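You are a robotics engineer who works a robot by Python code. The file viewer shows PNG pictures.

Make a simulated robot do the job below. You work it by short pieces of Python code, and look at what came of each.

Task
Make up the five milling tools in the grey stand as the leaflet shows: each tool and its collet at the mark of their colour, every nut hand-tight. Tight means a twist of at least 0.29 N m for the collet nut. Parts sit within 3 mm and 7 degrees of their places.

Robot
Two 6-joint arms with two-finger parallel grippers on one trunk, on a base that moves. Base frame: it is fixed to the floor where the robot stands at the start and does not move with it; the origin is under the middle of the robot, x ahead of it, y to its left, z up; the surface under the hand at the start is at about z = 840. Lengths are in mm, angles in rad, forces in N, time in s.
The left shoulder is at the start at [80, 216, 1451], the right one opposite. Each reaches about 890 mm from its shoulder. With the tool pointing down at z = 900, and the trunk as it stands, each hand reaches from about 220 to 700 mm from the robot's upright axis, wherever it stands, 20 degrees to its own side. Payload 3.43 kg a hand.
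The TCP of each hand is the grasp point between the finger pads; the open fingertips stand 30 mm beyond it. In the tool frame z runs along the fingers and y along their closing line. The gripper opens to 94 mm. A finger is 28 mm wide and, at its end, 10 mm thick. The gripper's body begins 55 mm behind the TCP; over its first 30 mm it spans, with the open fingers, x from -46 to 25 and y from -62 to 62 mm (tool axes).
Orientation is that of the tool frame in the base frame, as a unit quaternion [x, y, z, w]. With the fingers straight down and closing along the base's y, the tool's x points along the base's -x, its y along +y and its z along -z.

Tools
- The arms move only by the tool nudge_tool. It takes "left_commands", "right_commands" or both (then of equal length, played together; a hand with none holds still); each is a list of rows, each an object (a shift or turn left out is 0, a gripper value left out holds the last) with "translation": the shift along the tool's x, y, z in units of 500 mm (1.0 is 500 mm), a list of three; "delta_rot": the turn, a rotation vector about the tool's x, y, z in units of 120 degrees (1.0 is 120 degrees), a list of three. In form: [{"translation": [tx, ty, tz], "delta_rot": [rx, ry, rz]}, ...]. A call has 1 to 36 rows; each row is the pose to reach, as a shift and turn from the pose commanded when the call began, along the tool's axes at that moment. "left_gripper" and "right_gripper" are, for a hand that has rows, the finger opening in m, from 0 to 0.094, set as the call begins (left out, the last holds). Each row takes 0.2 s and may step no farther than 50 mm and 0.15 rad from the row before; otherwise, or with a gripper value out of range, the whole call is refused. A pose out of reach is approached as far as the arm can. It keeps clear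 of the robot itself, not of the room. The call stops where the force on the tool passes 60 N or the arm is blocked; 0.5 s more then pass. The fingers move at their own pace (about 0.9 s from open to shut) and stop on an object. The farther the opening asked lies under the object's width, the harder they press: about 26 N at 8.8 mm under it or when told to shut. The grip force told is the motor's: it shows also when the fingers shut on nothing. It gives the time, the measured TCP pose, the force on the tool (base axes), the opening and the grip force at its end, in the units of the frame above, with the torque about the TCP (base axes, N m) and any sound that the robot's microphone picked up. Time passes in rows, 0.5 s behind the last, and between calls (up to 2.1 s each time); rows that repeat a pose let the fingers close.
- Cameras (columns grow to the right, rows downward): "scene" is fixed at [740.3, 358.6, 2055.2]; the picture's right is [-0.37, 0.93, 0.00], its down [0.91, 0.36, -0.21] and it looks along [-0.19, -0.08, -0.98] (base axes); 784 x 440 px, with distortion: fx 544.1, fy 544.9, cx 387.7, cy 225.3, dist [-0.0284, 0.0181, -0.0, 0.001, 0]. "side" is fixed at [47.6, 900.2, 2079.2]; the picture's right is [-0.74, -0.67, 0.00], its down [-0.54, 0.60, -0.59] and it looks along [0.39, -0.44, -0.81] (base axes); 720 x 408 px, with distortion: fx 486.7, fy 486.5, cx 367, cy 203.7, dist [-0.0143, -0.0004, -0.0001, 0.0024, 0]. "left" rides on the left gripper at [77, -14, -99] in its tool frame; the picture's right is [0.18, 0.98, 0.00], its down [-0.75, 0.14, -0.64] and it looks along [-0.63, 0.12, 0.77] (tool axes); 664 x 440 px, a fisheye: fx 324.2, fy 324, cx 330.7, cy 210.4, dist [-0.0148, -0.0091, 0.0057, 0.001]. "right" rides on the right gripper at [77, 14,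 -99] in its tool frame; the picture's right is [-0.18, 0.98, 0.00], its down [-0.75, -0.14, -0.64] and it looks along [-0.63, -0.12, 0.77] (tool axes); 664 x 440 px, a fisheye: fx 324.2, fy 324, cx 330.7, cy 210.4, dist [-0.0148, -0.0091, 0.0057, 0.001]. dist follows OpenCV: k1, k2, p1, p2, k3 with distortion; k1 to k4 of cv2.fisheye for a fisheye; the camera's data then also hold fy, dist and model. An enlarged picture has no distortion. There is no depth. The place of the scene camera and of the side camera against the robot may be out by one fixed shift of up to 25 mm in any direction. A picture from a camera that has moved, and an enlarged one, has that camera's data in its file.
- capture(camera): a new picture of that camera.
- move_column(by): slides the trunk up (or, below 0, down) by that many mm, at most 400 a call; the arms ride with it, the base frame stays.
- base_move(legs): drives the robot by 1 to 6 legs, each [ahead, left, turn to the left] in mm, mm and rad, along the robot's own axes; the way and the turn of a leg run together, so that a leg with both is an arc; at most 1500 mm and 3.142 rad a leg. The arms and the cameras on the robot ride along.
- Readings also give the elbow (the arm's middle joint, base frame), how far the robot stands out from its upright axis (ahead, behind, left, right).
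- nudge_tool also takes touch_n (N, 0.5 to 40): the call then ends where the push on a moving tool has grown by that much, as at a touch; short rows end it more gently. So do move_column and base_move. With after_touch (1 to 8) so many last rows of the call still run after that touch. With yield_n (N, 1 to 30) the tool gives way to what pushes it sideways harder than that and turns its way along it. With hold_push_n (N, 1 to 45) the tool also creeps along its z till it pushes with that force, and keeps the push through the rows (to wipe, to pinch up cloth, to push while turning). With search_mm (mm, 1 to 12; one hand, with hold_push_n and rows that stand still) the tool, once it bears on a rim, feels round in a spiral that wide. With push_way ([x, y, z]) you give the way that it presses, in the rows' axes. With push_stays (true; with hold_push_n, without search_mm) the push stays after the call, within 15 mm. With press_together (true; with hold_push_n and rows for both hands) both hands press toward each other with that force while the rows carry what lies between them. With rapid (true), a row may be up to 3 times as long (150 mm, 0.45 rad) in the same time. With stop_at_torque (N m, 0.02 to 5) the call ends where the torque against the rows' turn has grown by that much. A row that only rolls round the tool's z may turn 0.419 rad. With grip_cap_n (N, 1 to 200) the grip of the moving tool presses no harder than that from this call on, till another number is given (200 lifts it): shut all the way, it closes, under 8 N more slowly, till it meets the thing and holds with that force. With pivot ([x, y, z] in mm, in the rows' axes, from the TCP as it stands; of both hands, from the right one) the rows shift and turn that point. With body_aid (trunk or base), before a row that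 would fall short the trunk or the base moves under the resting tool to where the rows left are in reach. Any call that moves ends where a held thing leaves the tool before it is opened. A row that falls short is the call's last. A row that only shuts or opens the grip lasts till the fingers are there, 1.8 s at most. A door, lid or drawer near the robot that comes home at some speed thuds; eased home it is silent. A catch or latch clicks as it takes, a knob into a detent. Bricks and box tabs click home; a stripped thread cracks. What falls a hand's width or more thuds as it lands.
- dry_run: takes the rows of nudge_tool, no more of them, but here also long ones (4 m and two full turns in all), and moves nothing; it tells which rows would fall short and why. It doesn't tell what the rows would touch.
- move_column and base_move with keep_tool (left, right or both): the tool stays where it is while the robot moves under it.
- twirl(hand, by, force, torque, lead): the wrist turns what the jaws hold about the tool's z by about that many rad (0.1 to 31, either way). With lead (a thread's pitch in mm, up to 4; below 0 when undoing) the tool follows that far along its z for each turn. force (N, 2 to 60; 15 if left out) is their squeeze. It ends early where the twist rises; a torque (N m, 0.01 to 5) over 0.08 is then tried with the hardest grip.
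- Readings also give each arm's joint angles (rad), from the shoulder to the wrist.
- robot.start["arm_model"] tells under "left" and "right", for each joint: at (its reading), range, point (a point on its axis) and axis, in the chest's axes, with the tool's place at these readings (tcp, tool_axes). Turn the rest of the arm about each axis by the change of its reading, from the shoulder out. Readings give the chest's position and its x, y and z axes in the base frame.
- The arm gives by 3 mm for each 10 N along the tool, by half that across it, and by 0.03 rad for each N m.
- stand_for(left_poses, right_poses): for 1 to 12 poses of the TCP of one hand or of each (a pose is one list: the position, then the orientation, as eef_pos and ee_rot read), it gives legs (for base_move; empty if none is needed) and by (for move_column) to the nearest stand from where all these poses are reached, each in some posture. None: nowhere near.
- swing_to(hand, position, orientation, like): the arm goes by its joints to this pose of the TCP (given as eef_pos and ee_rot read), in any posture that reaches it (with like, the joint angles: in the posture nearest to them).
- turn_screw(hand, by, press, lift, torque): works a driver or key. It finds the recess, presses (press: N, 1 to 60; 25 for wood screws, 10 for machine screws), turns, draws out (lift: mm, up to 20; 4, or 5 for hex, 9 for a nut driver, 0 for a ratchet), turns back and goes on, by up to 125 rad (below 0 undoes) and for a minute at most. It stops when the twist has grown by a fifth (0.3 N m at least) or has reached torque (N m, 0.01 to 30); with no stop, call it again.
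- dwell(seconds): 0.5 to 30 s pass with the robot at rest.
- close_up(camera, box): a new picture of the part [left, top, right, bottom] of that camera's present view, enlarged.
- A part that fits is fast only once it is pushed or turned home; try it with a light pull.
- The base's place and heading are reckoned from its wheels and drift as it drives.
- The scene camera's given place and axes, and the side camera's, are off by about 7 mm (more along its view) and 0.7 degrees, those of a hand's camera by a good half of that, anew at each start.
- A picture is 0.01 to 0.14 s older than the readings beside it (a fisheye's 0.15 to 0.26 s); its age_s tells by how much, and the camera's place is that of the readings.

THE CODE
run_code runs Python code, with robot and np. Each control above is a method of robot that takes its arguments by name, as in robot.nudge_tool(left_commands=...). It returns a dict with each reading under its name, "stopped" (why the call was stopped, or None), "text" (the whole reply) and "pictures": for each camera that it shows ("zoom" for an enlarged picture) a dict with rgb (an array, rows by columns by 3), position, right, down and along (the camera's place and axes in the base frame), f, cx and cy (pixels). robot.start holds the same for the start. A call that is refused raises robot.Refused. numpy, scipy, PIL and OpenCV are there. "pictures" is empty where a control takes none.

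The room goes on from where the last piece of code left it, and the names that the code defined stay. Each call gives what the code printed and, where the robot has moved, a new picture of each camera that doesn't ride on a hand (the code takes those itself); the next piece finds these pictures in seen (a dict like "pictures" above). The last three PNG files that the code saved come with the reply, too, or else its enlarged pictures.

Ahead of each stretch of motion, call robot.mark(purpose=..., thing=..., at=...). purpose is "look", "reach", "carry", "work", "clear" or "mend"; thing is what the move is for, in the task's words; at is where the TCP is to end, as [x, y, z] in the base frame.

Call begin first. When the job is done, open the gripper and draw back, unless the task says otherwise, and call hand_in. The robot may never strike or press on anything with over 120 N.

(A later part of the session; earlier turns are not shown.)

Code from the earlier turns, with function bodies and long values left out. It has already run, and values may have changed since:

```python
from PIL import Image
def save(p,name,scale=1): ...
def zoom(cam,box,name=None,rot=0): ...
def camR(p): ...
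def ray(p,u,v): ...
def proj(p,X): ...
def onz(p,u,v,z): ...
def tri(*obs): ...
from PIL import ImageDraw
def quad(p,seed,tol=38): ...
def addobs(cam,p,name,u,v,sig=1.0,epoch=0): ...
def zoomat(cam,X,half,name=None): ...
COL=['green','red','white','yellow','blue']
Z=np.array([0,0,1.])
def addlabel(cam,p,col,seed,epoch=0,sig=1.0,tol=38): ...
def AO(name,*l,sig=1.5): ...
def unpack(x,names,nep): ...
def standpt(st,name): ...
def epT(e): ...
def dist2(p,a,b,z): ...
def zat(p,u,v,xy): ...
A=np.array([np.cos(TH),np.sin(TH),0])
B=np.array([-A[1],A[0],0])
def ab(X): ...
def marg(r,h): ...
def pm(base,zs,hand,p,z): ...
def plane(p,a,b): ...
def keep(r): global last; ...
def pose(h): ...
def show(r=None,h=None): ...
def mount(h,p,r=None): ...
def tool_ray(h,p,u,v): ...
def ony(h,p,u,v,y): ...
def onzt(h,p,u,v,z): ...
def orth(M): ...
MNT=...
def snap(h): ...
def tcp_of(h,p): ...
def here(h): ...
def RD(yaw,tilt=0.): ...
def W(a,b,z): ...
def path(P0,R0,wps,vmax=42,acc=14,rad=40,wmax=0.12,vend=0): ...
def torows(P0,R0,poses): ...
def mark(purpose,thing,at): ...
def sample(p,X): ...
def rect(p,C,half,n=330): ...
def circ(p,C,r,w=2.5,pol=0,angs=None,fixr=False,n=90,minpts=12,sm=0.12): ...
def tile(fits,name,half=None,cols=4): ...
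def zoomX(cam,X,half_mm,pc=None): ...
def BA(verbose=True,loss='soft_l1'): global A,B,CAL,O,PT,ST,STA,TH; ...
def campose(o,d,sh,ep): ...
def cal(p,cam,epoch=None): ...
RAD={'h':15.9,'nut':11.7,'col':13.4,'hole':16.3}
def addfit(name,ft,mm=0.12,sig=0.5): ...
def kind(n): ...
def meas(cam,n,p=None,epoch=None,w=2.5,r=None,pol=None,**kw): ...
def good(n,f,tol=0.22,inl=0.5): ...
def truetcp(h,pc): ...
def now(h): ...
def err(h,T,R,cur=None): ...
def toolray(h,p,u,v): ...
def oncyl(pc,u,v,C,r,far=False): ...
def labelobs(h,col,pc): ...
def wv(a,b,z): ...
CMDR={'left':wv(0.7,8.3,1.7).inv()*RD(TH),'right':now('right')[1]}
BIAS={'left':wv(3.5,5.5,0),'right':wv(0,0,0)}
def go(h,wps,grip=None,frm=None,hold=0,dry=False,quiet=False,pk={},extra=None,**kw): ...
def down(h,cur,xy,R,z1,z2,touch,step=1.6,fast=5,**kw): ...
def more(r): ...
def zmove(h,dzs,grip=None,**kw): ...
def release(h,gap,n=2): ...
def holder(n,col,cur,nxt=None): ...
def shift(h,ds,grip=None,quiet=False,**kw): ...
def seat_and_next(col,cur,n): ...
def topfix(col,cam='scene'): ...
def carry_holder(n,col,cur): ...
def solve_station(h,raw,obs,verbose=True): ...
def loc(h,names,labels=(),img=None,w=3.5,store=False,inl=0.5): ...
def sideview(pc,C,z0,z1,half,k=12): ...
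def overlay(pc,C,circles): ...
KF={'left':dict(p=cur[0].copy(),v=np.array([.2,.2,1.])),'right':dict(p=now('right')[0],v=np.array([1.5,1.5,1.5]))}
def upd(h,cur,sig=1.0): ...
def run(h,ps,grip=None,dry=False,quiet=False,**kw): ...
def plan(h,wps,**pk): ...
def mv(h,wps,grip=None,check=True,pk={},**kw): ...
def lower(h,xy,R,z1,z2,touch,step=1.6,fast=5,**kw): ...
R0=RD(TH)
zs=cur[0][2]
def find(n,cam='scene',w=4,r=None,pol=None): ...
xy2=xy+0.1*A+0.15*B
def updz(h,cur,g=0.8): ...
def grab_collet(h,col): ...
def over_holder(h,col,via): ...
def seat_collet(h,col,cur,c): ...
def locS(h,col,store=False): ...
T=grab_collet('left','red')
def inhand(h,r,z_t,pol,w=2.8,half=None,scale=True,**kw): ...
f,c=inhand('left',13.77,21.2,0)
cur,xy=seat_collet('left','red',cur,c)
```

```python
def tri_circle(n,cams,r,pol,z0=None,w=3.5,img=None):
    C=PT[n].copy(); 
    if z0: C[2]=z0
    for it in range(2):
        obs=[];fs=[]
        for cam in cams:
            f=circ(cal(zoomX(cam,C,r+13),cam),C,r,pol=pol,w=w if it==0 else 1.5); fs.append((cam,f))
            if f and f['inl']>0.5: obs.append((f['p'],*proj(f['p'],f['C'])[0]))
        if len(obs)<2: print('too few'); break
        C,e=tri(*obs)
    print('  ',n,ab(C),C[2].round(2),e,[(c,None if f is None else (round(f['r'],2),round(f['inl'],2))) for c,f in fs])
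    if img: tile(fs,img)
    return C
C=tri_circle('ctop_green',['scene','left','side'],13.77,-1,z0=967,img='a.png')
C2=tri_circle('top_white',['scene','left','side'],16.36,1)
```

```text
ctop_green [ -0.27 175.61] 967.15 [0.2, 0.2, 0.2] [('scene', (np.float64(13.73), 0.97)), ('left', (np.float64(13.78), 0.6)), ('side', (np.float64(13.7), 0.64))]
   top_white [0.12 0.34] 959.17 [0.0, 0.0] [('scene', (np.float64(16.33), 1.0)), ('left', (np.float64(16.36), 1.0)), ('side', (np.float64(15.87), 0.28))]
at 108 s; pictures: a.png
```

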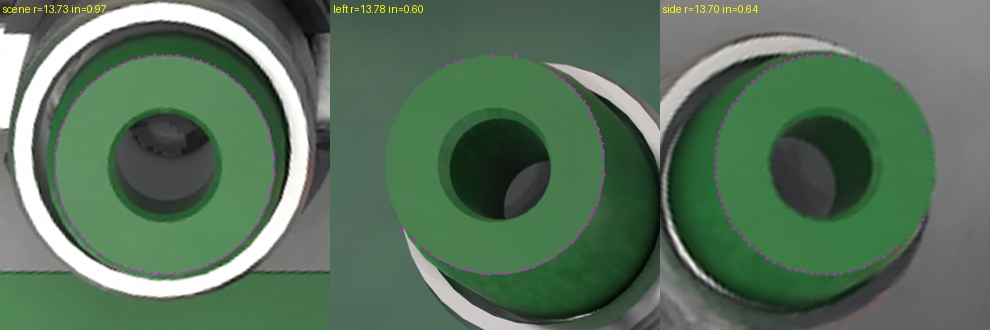

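```python
PT['ctop_green']=C
def run2(pl,pr,gl=None,gr=None,dry=False,**kw):
    n=max(len(pl),len(pr)); P={'left':pl+[pl[-1]]*(n-len(pl)),'right':pr+[pr[-1]]*(n-len(pr))}; args={}
    for h,ps in P.items(): args[h+'_commands']=torows(KF[h]['p'],CMDR[h],[(p,BIAS[h].inv()*R) for p,R in ps])
    if dry: return robot.dry_run(**args)['text']
    if gl is not None: args['left_gripper']=gl/1000
    if gr is not None: args['right_gripper']=gr/1000
    r=keep(robot.nudge_tool(**args,**kw))
    for h,ps in P.items():
        k=KF[h]; dist=np.linalg.norm(ps[-1][0]-k['p']); k['p']=np.array(ps[-1][0],float); CMDR[h]=BIAS[h].inv()*ps[-1][1]; k['v']=k['v']+(0.0017*dist)**2+0.02
    show(r); more(r); return r
mark('clear','red collet',[*xy[:2],1010])
run('left',[(KF['left']['p'].copy(),R0)],grip=46)
PT['ctop_red']=np.r_[PT['top_red'][:2],967.15]
for n in['col_white','col_yellow','col_blue']: find(n)
TL=np.r_[PT['nut_L'][:2],960]; TR=np.r_[PT['col_white'][:2],925]
pl=plan('left',[(np.r_[xy[:2],1016],R0,10),(W(25,260,1016),R0,80),(TL,R0)],acc=7)
pr=plan('right',[(TR+[0,0,45]+15*A,R0,40),(TR,R0)],acc=7)
print(run2(pl,pr,dry=True))
mark('reach','white collet',[*TR[:2],895.7])
run2(pl,pr,gl=66,gr=48)
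cur=loc('right',['col_white','col_yellow','col_blue','top_blue'],labels=['blue'],img='a.png',store=True,w=4.5); err('right',TR,R0,cur)
save(snap('right'),'b.png',1.5)
PT['ctop_red']=tri_circle('ctop_red',['scene','side'],13.77,-1,img='c.png')
```

```text
left t 108.4 pos [518.3, 274.1, 992.3] yaw 9.87 z [-0.002, -0.0002, -1.0] F [0.6, 0.6, -0.7] T [0.01, -0.02, 0.01] gap 46.1 grip 0.1 q [-0.445, -0.162, 0.0, 2.026, 0.0, -1.866, 0.454] stopped None
   col_white scene moved by [0.15 0.11] (np.float64(13.84), 0.79) ok
   col_yellow scene moved by [0.09 0.03] (np.float64(13.88), 0.79) ok
   col_blue scene moved by [0.13 0.1 ] (np.float64(13.74), 1.0) ok
every row is in reach
left t 111.8 pos [506.2, 625.5, 961.4] yaw 9.87 z [-0.002, -0.0002, -1.0] F [-0.4, 0.0, 0.0] T [0.03, 0.0, 0.03] gap 66.0 grip 0.0 q [0.628, 0.073, 0.0, 1.679, 0.0, -1.754, -0.62] stopped None
right t 111.8 pos [602.7, -168.7, 925.4] yaw 9.87 z [0.0042, -0.0016, -1.0] F [-0.9, 0.3, -0.4] T [0.0, -0.02, 0.01] gap 48.1 grip 0.1 q [0.485, -0.129, 0.0, 1.787, 0.002, -1.655, -0.494] stopped None
  loc [-0.12  0.61  0.5 ] [ 0.48 -0.11  0.25] ['col_blue'] worst 0.01
  off a,b,z -0.00 -0.70 1.45  rot(mrad) about a,b,z -0.4 -4.4 -0.9
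   ctop_red [-0.73 87.46] 966.59 [0.0, 0.0] [('scene', (np.float64(13.73), 0.98)), ('side', (np.float64(13.73), 0.68))]
at 112 s; pictures: scene, side, a.png, b.png, c.png
```

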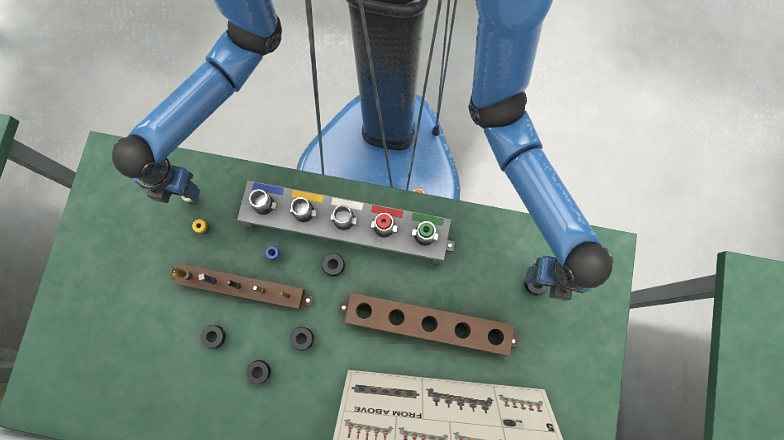

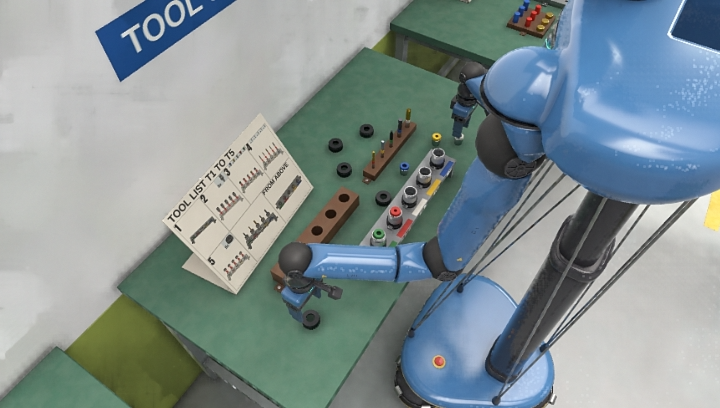

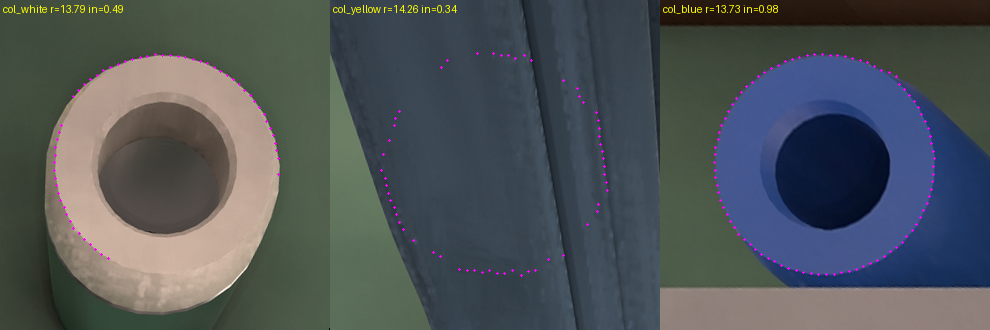

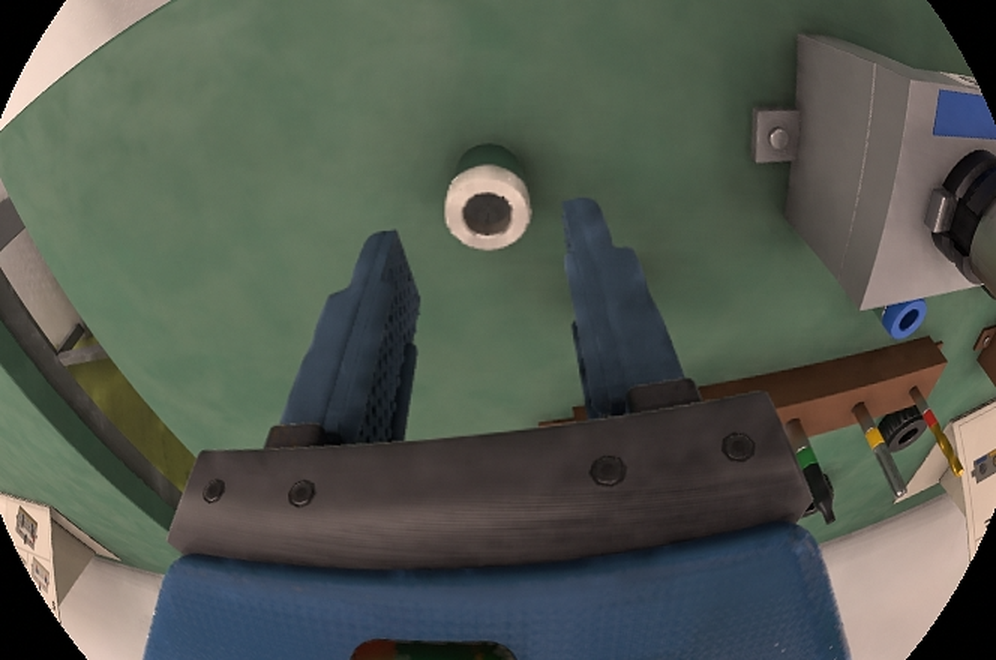

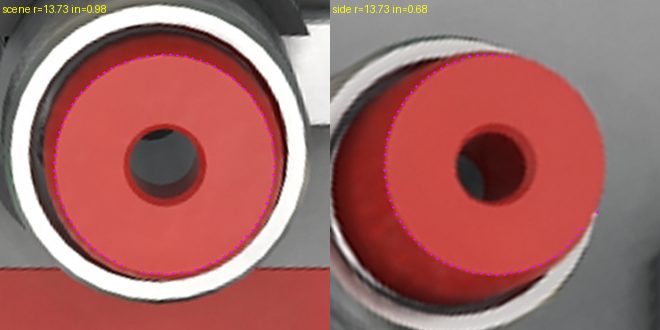

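```python
PT['ctop_red'][2]=967.0; PT['ctop_red']=find('ctop_red')['C']
cur=loc('right',['col_white','col_blue'],w=2.5,inl=0.4,img='c.png'); err('right',TR,R0,cur); upd('right',cur,0.8); updz('right',cur,0.5)
def grab_collet(h,col):
    T=np.r_[PT['col_'+col][:2],895.7]
    mv(h,[(T,R0)],pk=dict(vmax=12,acc=4))
    cur=loc(h,['col_'+col]+[n for n in['col_blue','nut_M'] if n!='col_'+col and n not in DONE],inl=0.35); err(h,T,R0,cur); upd(h,cur,0.6)
    assert np.linalg.norm((cur[0]-T))<4.5
    r=run(h,[(T,R0)]*2,grip=21); assert 26<r[h+'_finger_gap']<32
    DONE.add('col_'+col)
    return T
DONE={'col_green','col_red'}
def over_holder(h,col,via):
    T2=np.r_[PT['top_'+col][:2],1021.]; mark('carry',col+' collet',[*T2[:2],992])
    mv(h,via+[(T2+[0,0,8],R0,12),(T2,R0)],pk=dict(acc=6.5))
    cur=locS(h,col,store=True); err(h,T2,R0,cur); upd(h,cur,0.8)
    f,c=inhand(h,13.77,22.5,0); print('  in hand',c,round(f['r'],2),f['inl'])
    tile([('c',f)],'b.png'); zoom(h,[265,90,395,230],'a.png')
    return cur,c
T=grab_collet('right','white')
cur,c=over_holder('right','white',[(np.r_[T[:2],975]+10*A,R0,50),(W(68,-215,1015),R0,70),(W(62,-45,1029),R0,45)])
```

```text
ctop_red scene moved by [0.11 0.08] (np.float64(13.73), 0.98) ok
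  loc [0.19 1.23 0.06] [ 0.67 -0.14  0.11] ['col_blue', 'col_white'] worst 0.02
  off a,b,z 0.42 -0.14 1.01  rot(mrad) about a,b,z -0.2 -4.5 -1.0
  seen-aim a,b,z 0.42 -0.14 1.01 gain 0.75
right t 113.3 pos [603.5, -167.7, 895.4] yaw 9.87 z [0.0042, -0.0016, -1.0] F [0.0, -0.2, 1.0] T [-0.01, 0.01, 0.03] gap 48.1 grip 0.1 q [0.483, -0.126, 0.0, 1.691, 0.0, -1.56, -0.492] stopped None
  loc [ 0.73 -0.04  1.38] [-0.57 -0.3   1.48] ['col_blue', 'col_white'] worst 0.07
  off a,b,z -0.60 0.49 0.87  rot(mrad) about a,b,z -1.5 -4.7 -2.0
  seen-aim a,b,z -0.60 0.49 0.87 gain 0.58
right t 114.7 pos [603.3, -168.6, 895.1] yaw 9.87 z [0.0042, -0.0016, -1.0] F [-1.0, -0.1, 1.1] T [0.05, -0.02, -0.02] gap 28.7 grip 25.3 q [0.485, -0.124, 0.0, 1.688, 0.0, -1.56, -0.494] stopped None
right t 118.6 pos [534.5, 185.2, 1020.4] yaw 9.87 z [0.0, 0.0, -1.0] F [0.6, 0.5, -1.4] T [0.01, -0.01, 0.01] gap 28.7 grip 25.1 q [-0.682, -0.01, 0.0, 1.963, 0.0, -1.953, 0.675] stopped None
  loc [0.66 0.84 2.7 ] [-0.54 -0.42  1.25] ['ctop_green', 'ctop_red', 'lab_red', 'lab_white', 'lab_yellow', 'top_blue', 'top_yellow'] worst 1.18
  off a,b,z 0.43 -0.99 1.33  rot(mrad) about a,b,z 0.9 -1.9 -1.3
  seen-aim a,b,z 0.43 -0.99 1.33 gain 0.51
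  in hand [-0.6  -0.36 22.18] 13.81 0.7888888888888889
at 119 s; pictures: scene, side, c.png, b.png, a.png
```

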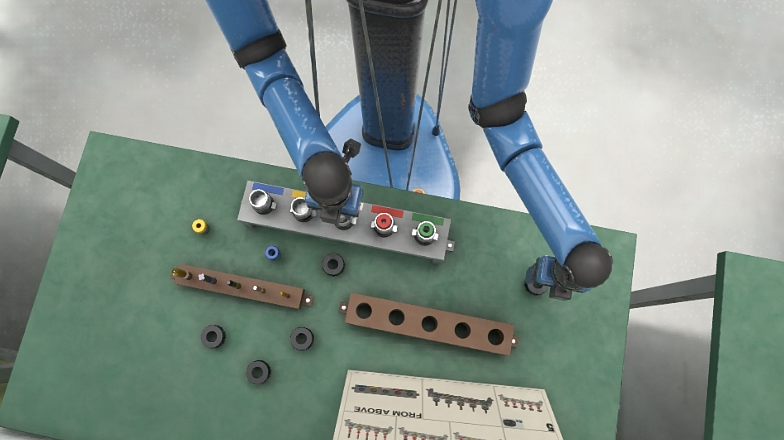

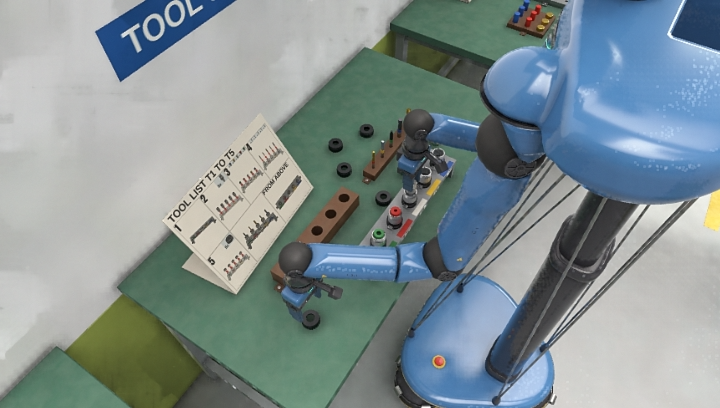

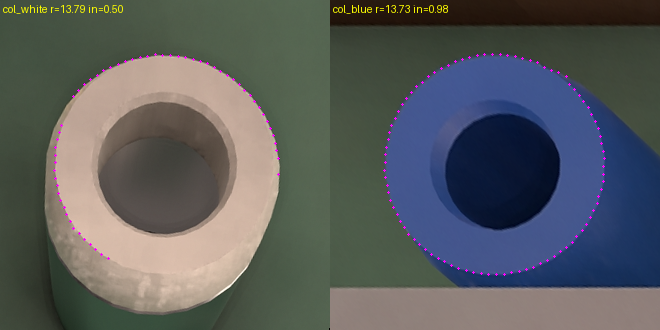

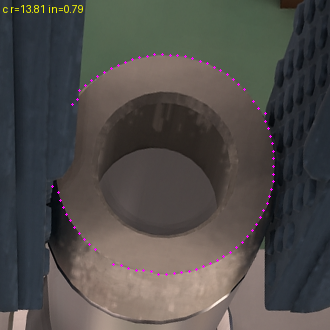

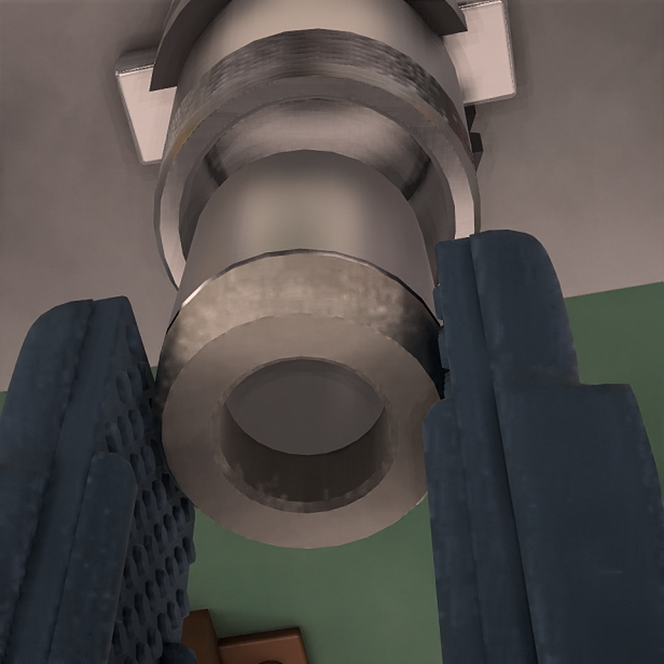

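```python
cur,xy=seat_collet('right','white',cur,c); print('collet top',cur[0][2]-c[2])
assert cur[0][2]<994
def leave_collet(h,col,xy,nxt):
    mark('clear',col+' collet',[*xy[:2],1010])
    run(h,[(KF[h]['p']+0.3*Z,R0)],grip=46)
    PT['ctop_'+col]=np.r_[PT['top_'+col][:2],967.0]
    find('col_'+nxt)
    T=np.r_[PT['col_'+nxt][:2],921]; mark('reach',nxt+' collet',[*T[:2],895.7])
    d=(T-xy)*[1,1,0]
    mv(h,[(np.r_[xy[:2],1016],R0,10),(np.r_[xy[:2],1013]+55*A+0.25*(d@B)*B,R0,40),(T+[0,0,40],R0,35),(T,R0)],pk=dict(acc=7))
    cur=loc(h,['col_'+nxt]+[n for n in['col_blue','nut_M'] if n!='col_'+nxt and n not in DONE],img='c.png',inl=0.4,store=True); err(h,T,R0,cur); upd(h,cur,0.9); updz(h,cur,0.4)
    PT['ctop_'+col]=tri_circle('ctop_'+col,['scene','side'],13.77,-1,img='b.png')
    return cur
cur=leave_collet('right','white',xy,'yellow')
```

```text
right t 121.8 pos [533.7, 186.5, 992.8] yaw 9.87 z [0.0, 0.0, -1.0] F [0.6, -0.6, 1.1] T [-0.02, -0.02, 0.04] gap 28.7 grip 25.8 q [-0.688, -0.024, 0.0, 1.89, 0.0, -1.864, 0.679] stopped stopped in row 14 (right hand): the force on the tool changed by as much as was asked; the commanded pose now lies on the row's line, as far along as the tool got
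  loc [-0.41 -0.44 -0.56] [0.69 0.55 1.45] ['ctop_green', 'ctop_red', 'lab_red', 'lab_white', 'lab_yellow', 'top_blue', 'top_yellow'] worst 0.26
  off a,b,z -0.11 0.09 -0.11  rot(mrad) about a,b,z 0.2 -0.7 -1.4
  seen-aim a,b,z -0.11 0.09 -1.41 gain 0.58
collet top 969.2039194752999
right t 122.6 pos [533.9, 186.6, 992.5] yaw 9.87 z [0.0, 0.0, -1.0] F [0.0, -0.1, 0.8] T [0.0, 0.01, -0.03] gap 45.7 grip 0.0 q [-0.688, -0.024, 0.0, 1.888, 0.0, -1.864, 0.679] stopped None
   col_yellow scene moved by [0.12 0.04] (np.float64(13.87), 0.82) ok
right t 125.9 pos [657.0, -114.2, 919.4] yaw 9.87 z [0.0, 0.0, -1.0] F [0.2, -0.4, -0.3] T [0.03, -0.01, -0.03] gap 45.7 grip 0.0 q [0.286, -0.014, 0.0, 1.655, 0.0, -1.641, -0.295] stopped None
  loc [-0.43 -0.53  2.92] [ 1.11 -0.17 -0.98] ['col_blue', 'col_yellow'] worst 0.07
  off a,b,z -0.66 0.72 1.61  rot(mrad) about a,b,z 2.8 0.8 -0.3
  seen-aim a,b,z -0.66 0.72 1.61 gain 0.38
   ctop_white [-0.31  0.41] 966.62 [0.1, 0.1] [('scene', (np.float64(13.75), 0.94)), ('side', (np.float64(13.76), 0.96))]
at 126 s; pictures: scene, side, a.png, c.png, b.png
```

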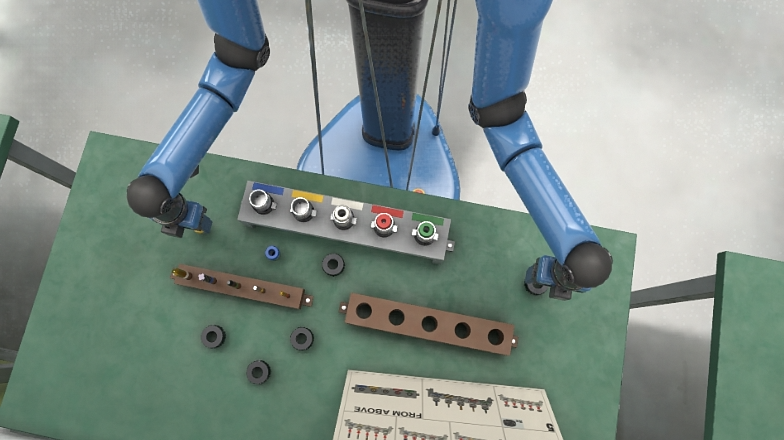

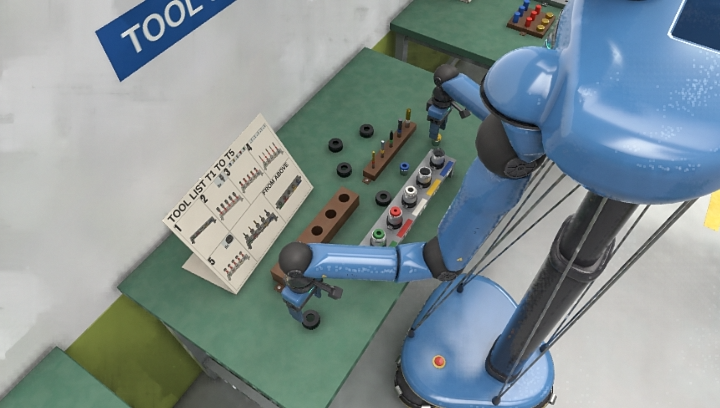

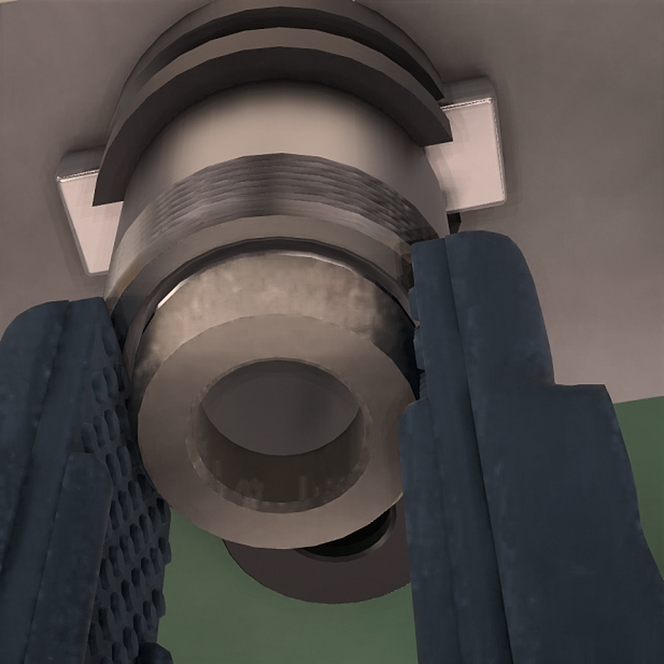

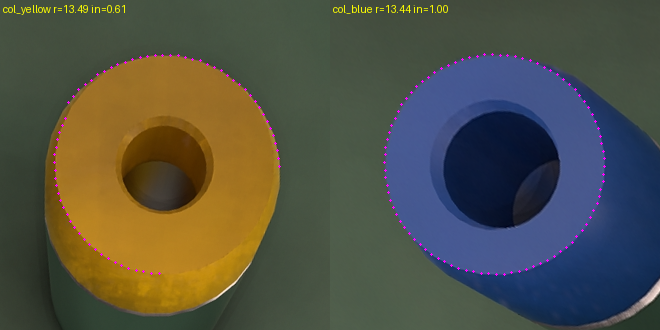

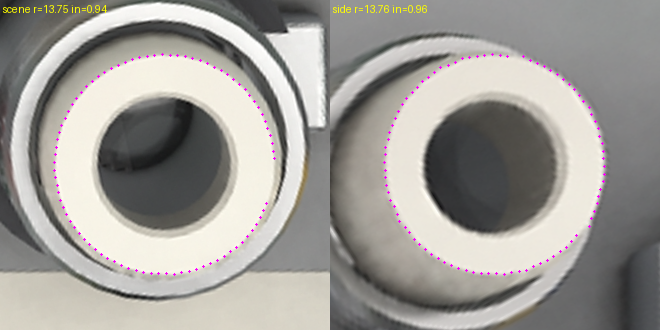

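```python
ZT1=zoom('right',[470,170,664,330])
T=grab_collet('right','yellow')
cur,c=over_holder('right','yellow',[(np.r_[T[:2],985],R0,50),(W(62,-125,1029),R0,45)])
assert np.linalg.norm(c[:2])<3 and np.linalg.norm((cur[0]-PT['top_yellow'])[:2])<3
cur,xy=seat_collet('right','yellow',cur,c); print('collet top',cur[0][2]-c[2])
save(ZT1,'c.png')
```

```text
right t 127.4 pos [656.7, -112.7, 894.7] yaw 9.87 z [0.002, 0.0002, -1.0] F [-0.2, -0.4, 0.1] T [0.03, -0.03, -0.02] gap 45.7 grip 0.1 q [0.284, -0.007, 0.0, 1.562, 0.0, -1.555, -0.293] stopped None
  loc [-0.58  0.08 -0.37] [-0.25  0.22  0.34] ['col_blue', 'col_yellow'] worst 0.02
  off a,b,z -0.45 1.13 -2.46  rot(mrad) about a,b,z 0.5 -2.8 -1.8
  seen-aim a,b,z -0.45 1.13 -2.46 gain 0.48
right t 128.1 pos [657.7, -114.4, 896.0] yaw 9.87 z [0.002, 0.0002, -1.0] F [0.7, -0.2, -0.1] T [-0.04, -0.02, -0.01] gap 29.4 grip 21.3 q [0.288, -0.005, 0.0, 1.566, 0.0, -1.56, -0.297] stopped None
right t 131.4 pos [551.1, 98.9, 1020.7] yaw 9.87 z [0.002, 0.0002, -1.0] F [-0.2, -0.5, -2.9] T [0.0, -0.03, -0.01] gap 29.4 grip 21.5 q [-0.45, -0.136, 0.0, 2.096, 0.0, -1.96, 0.442] stopped None
  loc [1.98 0.66 1.69] [ 0.86 -0.91  1.1 ] ['ctop_red', 'ctop_white', 'lab_blue', 'top_blue'] worst 0.24
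  off a,b,z 0.75 -1.09 1.97  rot(mrad) about a,b,z 0.0 -2.4 -0.7
  seen-aim a,b,z 0.75 -1.09 1.97 gain 0.40
  in hand [ 0.5  -0.31 22.38] 13.78 0.8222222222222222
right t 134.6 pos [551.3, 99.6, 991.6] yaw 9.87 z [0.0, 0.0, -1.0] F [-0.5, -0.5, -1.2] T [-0.01, 0.0, 0.0] gap 29.4 grip 21.6 q [-0.45, -0.15, 0.0, 2.018, 0.0, -1.868, 0.442] stopped stopped in row 13 (right hand): the force on the tool changed by as much as was asked; the commanded pose now lies on the row's line, as far along as the tool got
  loc [ 0.99 -1.18 -1.02] [ 0.11 -0.47  1.29] ['ctop_red', 'ctop_white', 'lab_blue', 'top_blue'] worst 0.41
  off a,b,z 0.36 0.16 -0.30  rot(mrad) about a,b,z -0.4 -1.5 -1.4
  seen-aim a,b,z 0.36 0.16 -0.40 gain 0.53
collet top 968.8199447857626
at 135 s; pictures: scene, side, b.png, a.png, c.png
```

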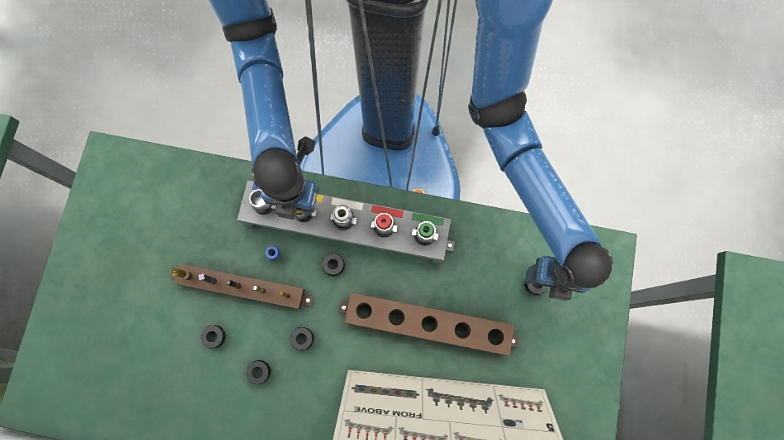

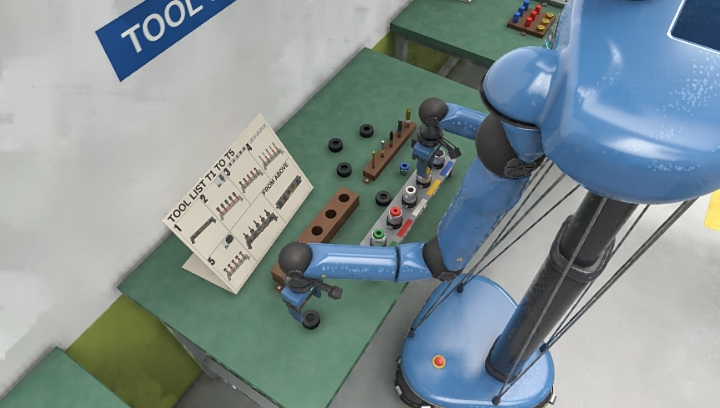

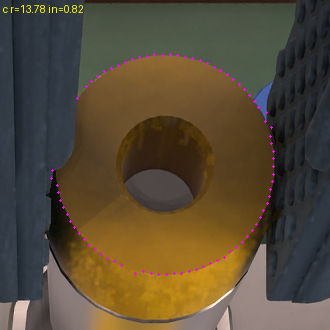

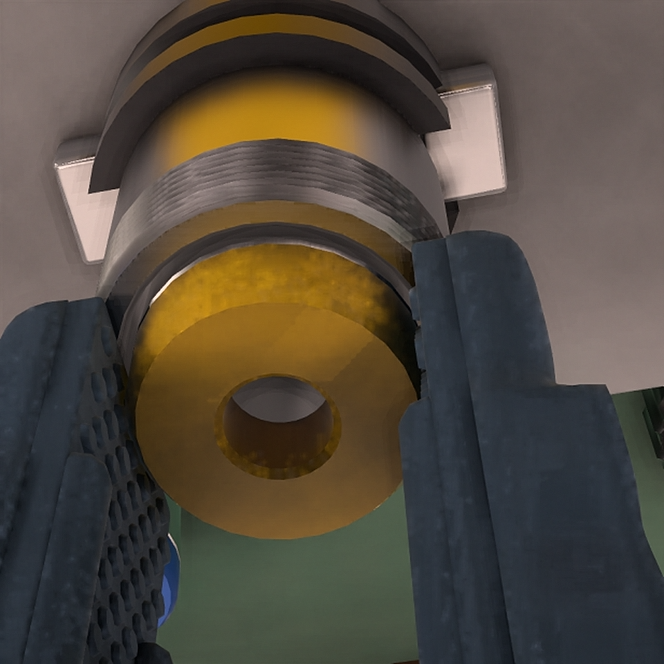

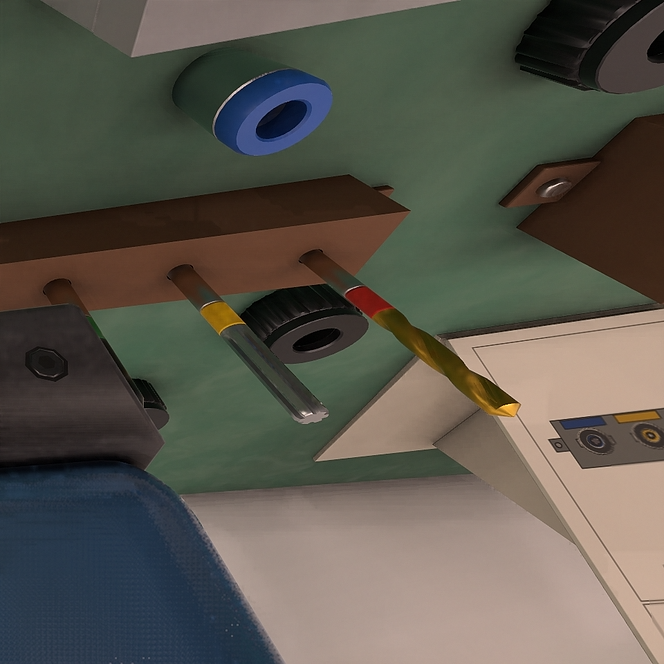

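```python
cur=leave_collet('right','yellow',xy,'blue')
save(snap('right'),'a.png',1.5)
```

```text
right t 135.3 pos [552.4, 99.2, 992.7] yaw 9.87 z [0.0, 0.0, -1.0] F [-0.2, 0.0, -0.1] T [0.03, 0.01, -0.04] gap 46.0 grip 0.0 q [-0.45, -0.15, 0.0, 2.019, 0.0, -1.869, 0.442] stopped None
   col_blue scene moved by [0.13 0.11] (np.float64(13.74), 1.0) ok
right t 137.9 pos [655.0, 61.5, 921.7] yaw 9.87 z [0.0, 0.0, -1.0] F [-0.4, -0.6, -0.5] T [0.0, 0.01, 0.01] gap 46.0 grip 0.0 q [-0.201, 0.037, 0.0, 1.6, 0.0, -1.637, 0.192] stopped None
  loc [-0.76  0.32 -1.03] [ 0.11  0.41 -0.07] ['col_blue', 'nut_M'] worst 0.03
  off a,b,z -0.40 -0.36 0.65  rot(mrad) about a,b,z -1.2 -2.2 -1.1
  seen-aim a,b,z -0.40 -0.36 0.65 gain 0.21
   ctop_yellow [ -0.05 -87.78] 966.64 [0.1, 0.1] [('scene', (np.float64(13.74), 0.74)), ('side', (np.float64(13.77), 0.92))]
at 138 s; pictures: scene, side, c.png, b.png, a.png
```

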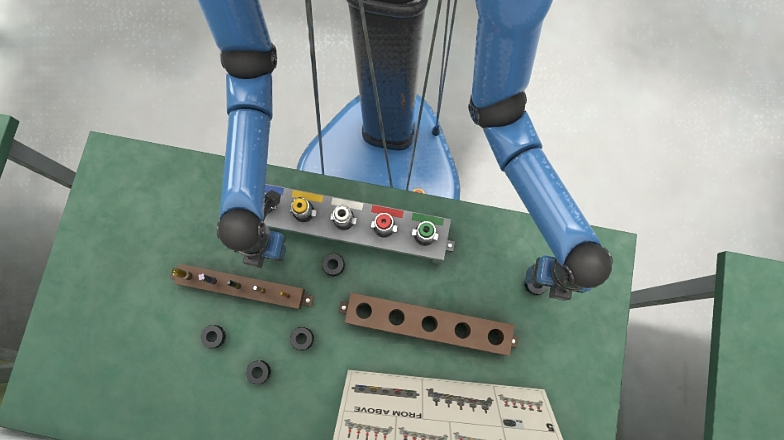

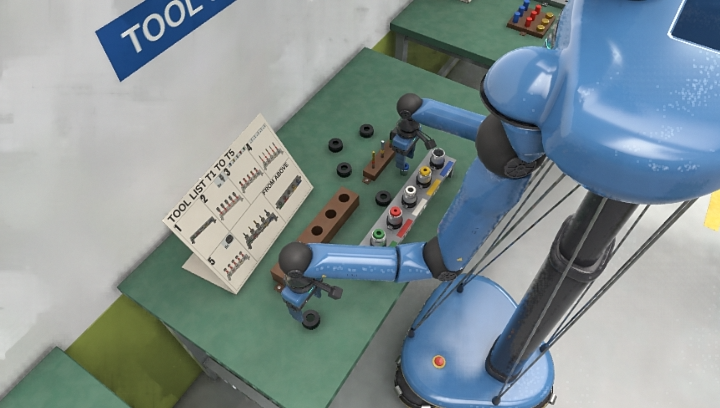

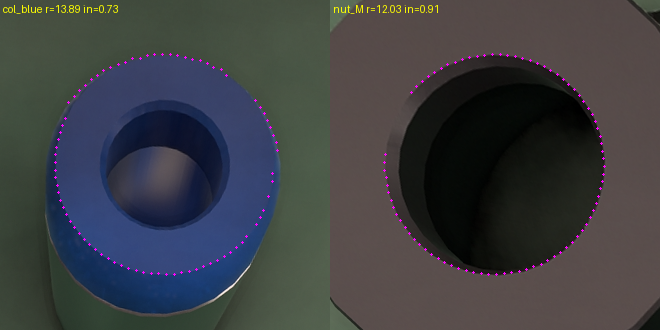

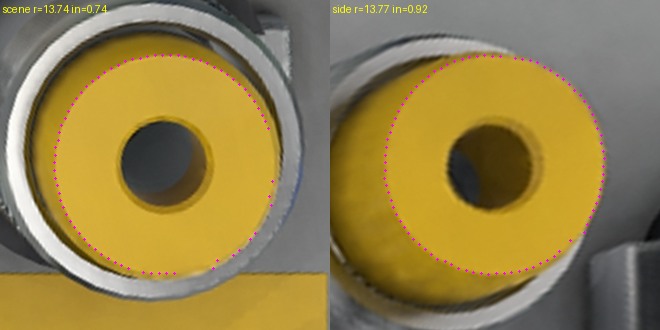

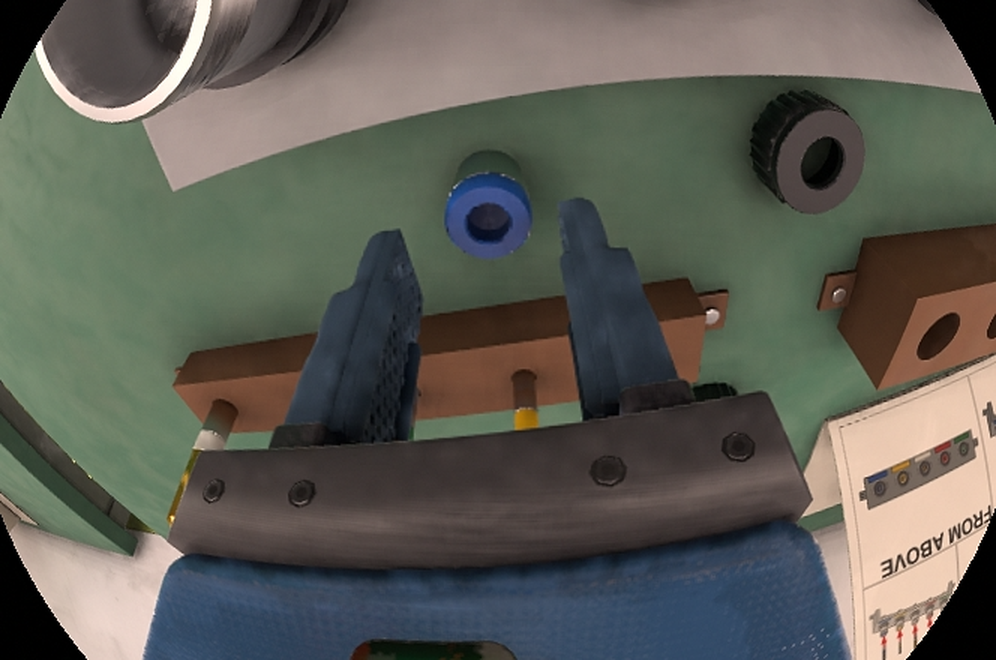

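```python
p,R=cur; Xc=p+R.apply([80,14,-102])
zs1=cal(zoomX('scene',Xc,75),'scene'); zs2=cal(zoomX('side',Xc,75),'side')
def drawbox(pc,p,R,c,hs,Rl=np.eye(3)):
    im=Image.fromarray(pc['rgb']); d=ImageDraw.Draw(im)
    V=np.array([[i,j,k] for i in(-1,1) for j in(-1,1) for k in(-1,1)]); uv=proj(pc,p+R.apply(np.array(c)+(V*hs)@Rl.T))
    for a in range(8):
        for b in range(a):
            if np.abs(V[a]-V[b]).sum()==2: d.line([*uv[a],*uv[b]],fill=(255,0,255))
    return im
tm,Rm=MNT['right']; d=CAL['d']['right']; cc=tm+Rm@d[:3]; print(cc)
drawbox(zs1,p,R,tm+Rm@[0,0,-14],[16,16,12],Rm).save('a.png'); drawbox(zs2,p,R,tm+Rm@[0,0,-14],[16,16,12],Rm).save('b.png')
```

```text
[ 77.54  16.93 -94.27]
at 138 s; pictures: a.png, b.png
```

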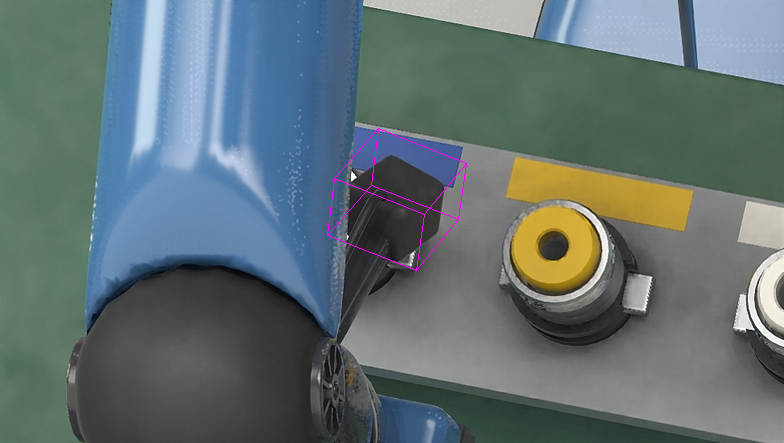

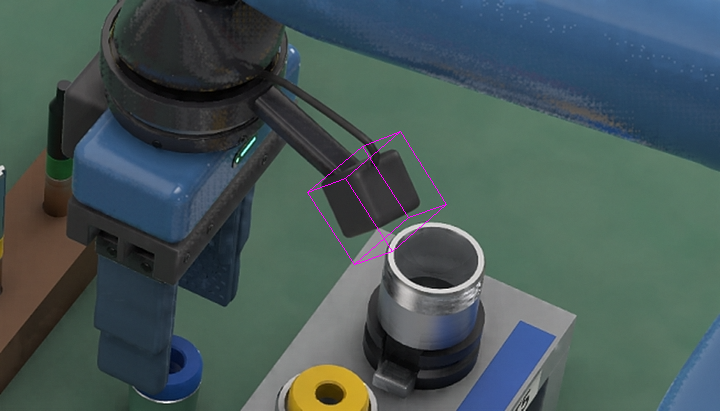

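```python
T=grab_collet('right','blue')
cur,c=over_holder('right','blue',[(np.r_[T[:2],1031],R0,45)])
assert np.linalg.norm(c[:2])<3 and np.linalg.norm((cur[0]-PT['top_blue'])[:2])<3
cur,xy=seat_collet('right','blue',cur,c); print('collet top',cur[0][2]-c[2])
l=[]
for n in['tip_white','tip_green','tip_red']: l.append(zoomX('side',PT[n]-[0,0,40],62)['rgb'][:,200:520])
Image.fromarray(np.hstack(l)).save('c.png')
```

```text
right t 139.2 pos [653.4, 59.8, 895.9] yaw 9.87 z [0.0, 0.0, -1.0] F [-0.2, 0.3, 0.6] T [-0.01, 0.03, -0.02] gap 46.0 grip 0.1 q [-0.201, 0.044, 0.0, 1.511, 0.0, -1.553, 0.192] stopped None
  loc [0.08 0.65 0.96] [ 0.21 -0.16  0.39] ['col_blue', 'nut_M'] worst 0.08
  off a,b,z -0.56 -0.47 0.88  rot(mrad) about a,b,z -1.6 -1.3 -2.4
  seen-aim a,b,z -0.56 -0.47 0.88 gain 0.35
right t 140.2 pos [653.5, 59.9, 895.6] yaw 9.87 z [0.0002, -0.002, -1.0] F [0.3, -0.7, -0.2] T [-0.01, 0.02, 0.0] gap 29.4 grip 21.5 q [-0.201, 0.044, 0.0, 1.51, 0.0, -1.553, 0.192] stopped None
right t 143.0 pos [565.7, 12.0, 1021.0] yaw 9.87 z [0.0, 0.0, -1.0] F [1.3, -0.1, -1.3] T [0.0, 0.0, 0.0] gap 29.4 grip 21.1 q [-0.147, -0.206, 0.0, 2.161, 0.0, -1.955, 0.138] stopped None
  loc [-1.18  0.03 -0.79] [0.97 0.45 0.26] ['ctop_white', 'ctop_yellow', 'lab_blue', 'lab_yellow'] worst 0.28
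  off a,b,z -0.68 -0.35 -0.75  rot(mrad) about a,b,z -0.9 -0.3 -1.3
  seen-aim a,b,z -0.68 -0.35 -0.75 gain 0.27
  in hand [-0.52 -0.33 22.04] 13.82 0.8
right t 146.3 pos [565.8, 11.8, 992.3] yaw 9.87 z [0.0, 0.0, -1.0] F [0.6, -0.6, 0.6] T [0.03, -0.04, 0.0] gap 29.4 grip 21.7 q [-0.148, -0.223, 0.0, 2.082, 0.0, -1.859, 0.14] stopped stopped in row 14 (right hand): the force on the tool changed by as much as was asked; the commanded pose now lies on the row's line, as far along as the tool got
  loc [-0.41 -0.51 -0.83] [-0.09  0.08  1.46] ['ctop_white', 'ctop_yellow', 'lab_blue', 'lab_yellow'] worst 0.25
  off a,b,z 0.51 -0.25 -0.58  rot(mrad) about a,b,z -0.2 -0.6 -1.3
  seen-aim a,b,z 0.51 -0.25 -1.38 gain 0.44
collet top 968.8806100957219
at 146 s; pictures: scene, side, b.png, a.png, c.png
```

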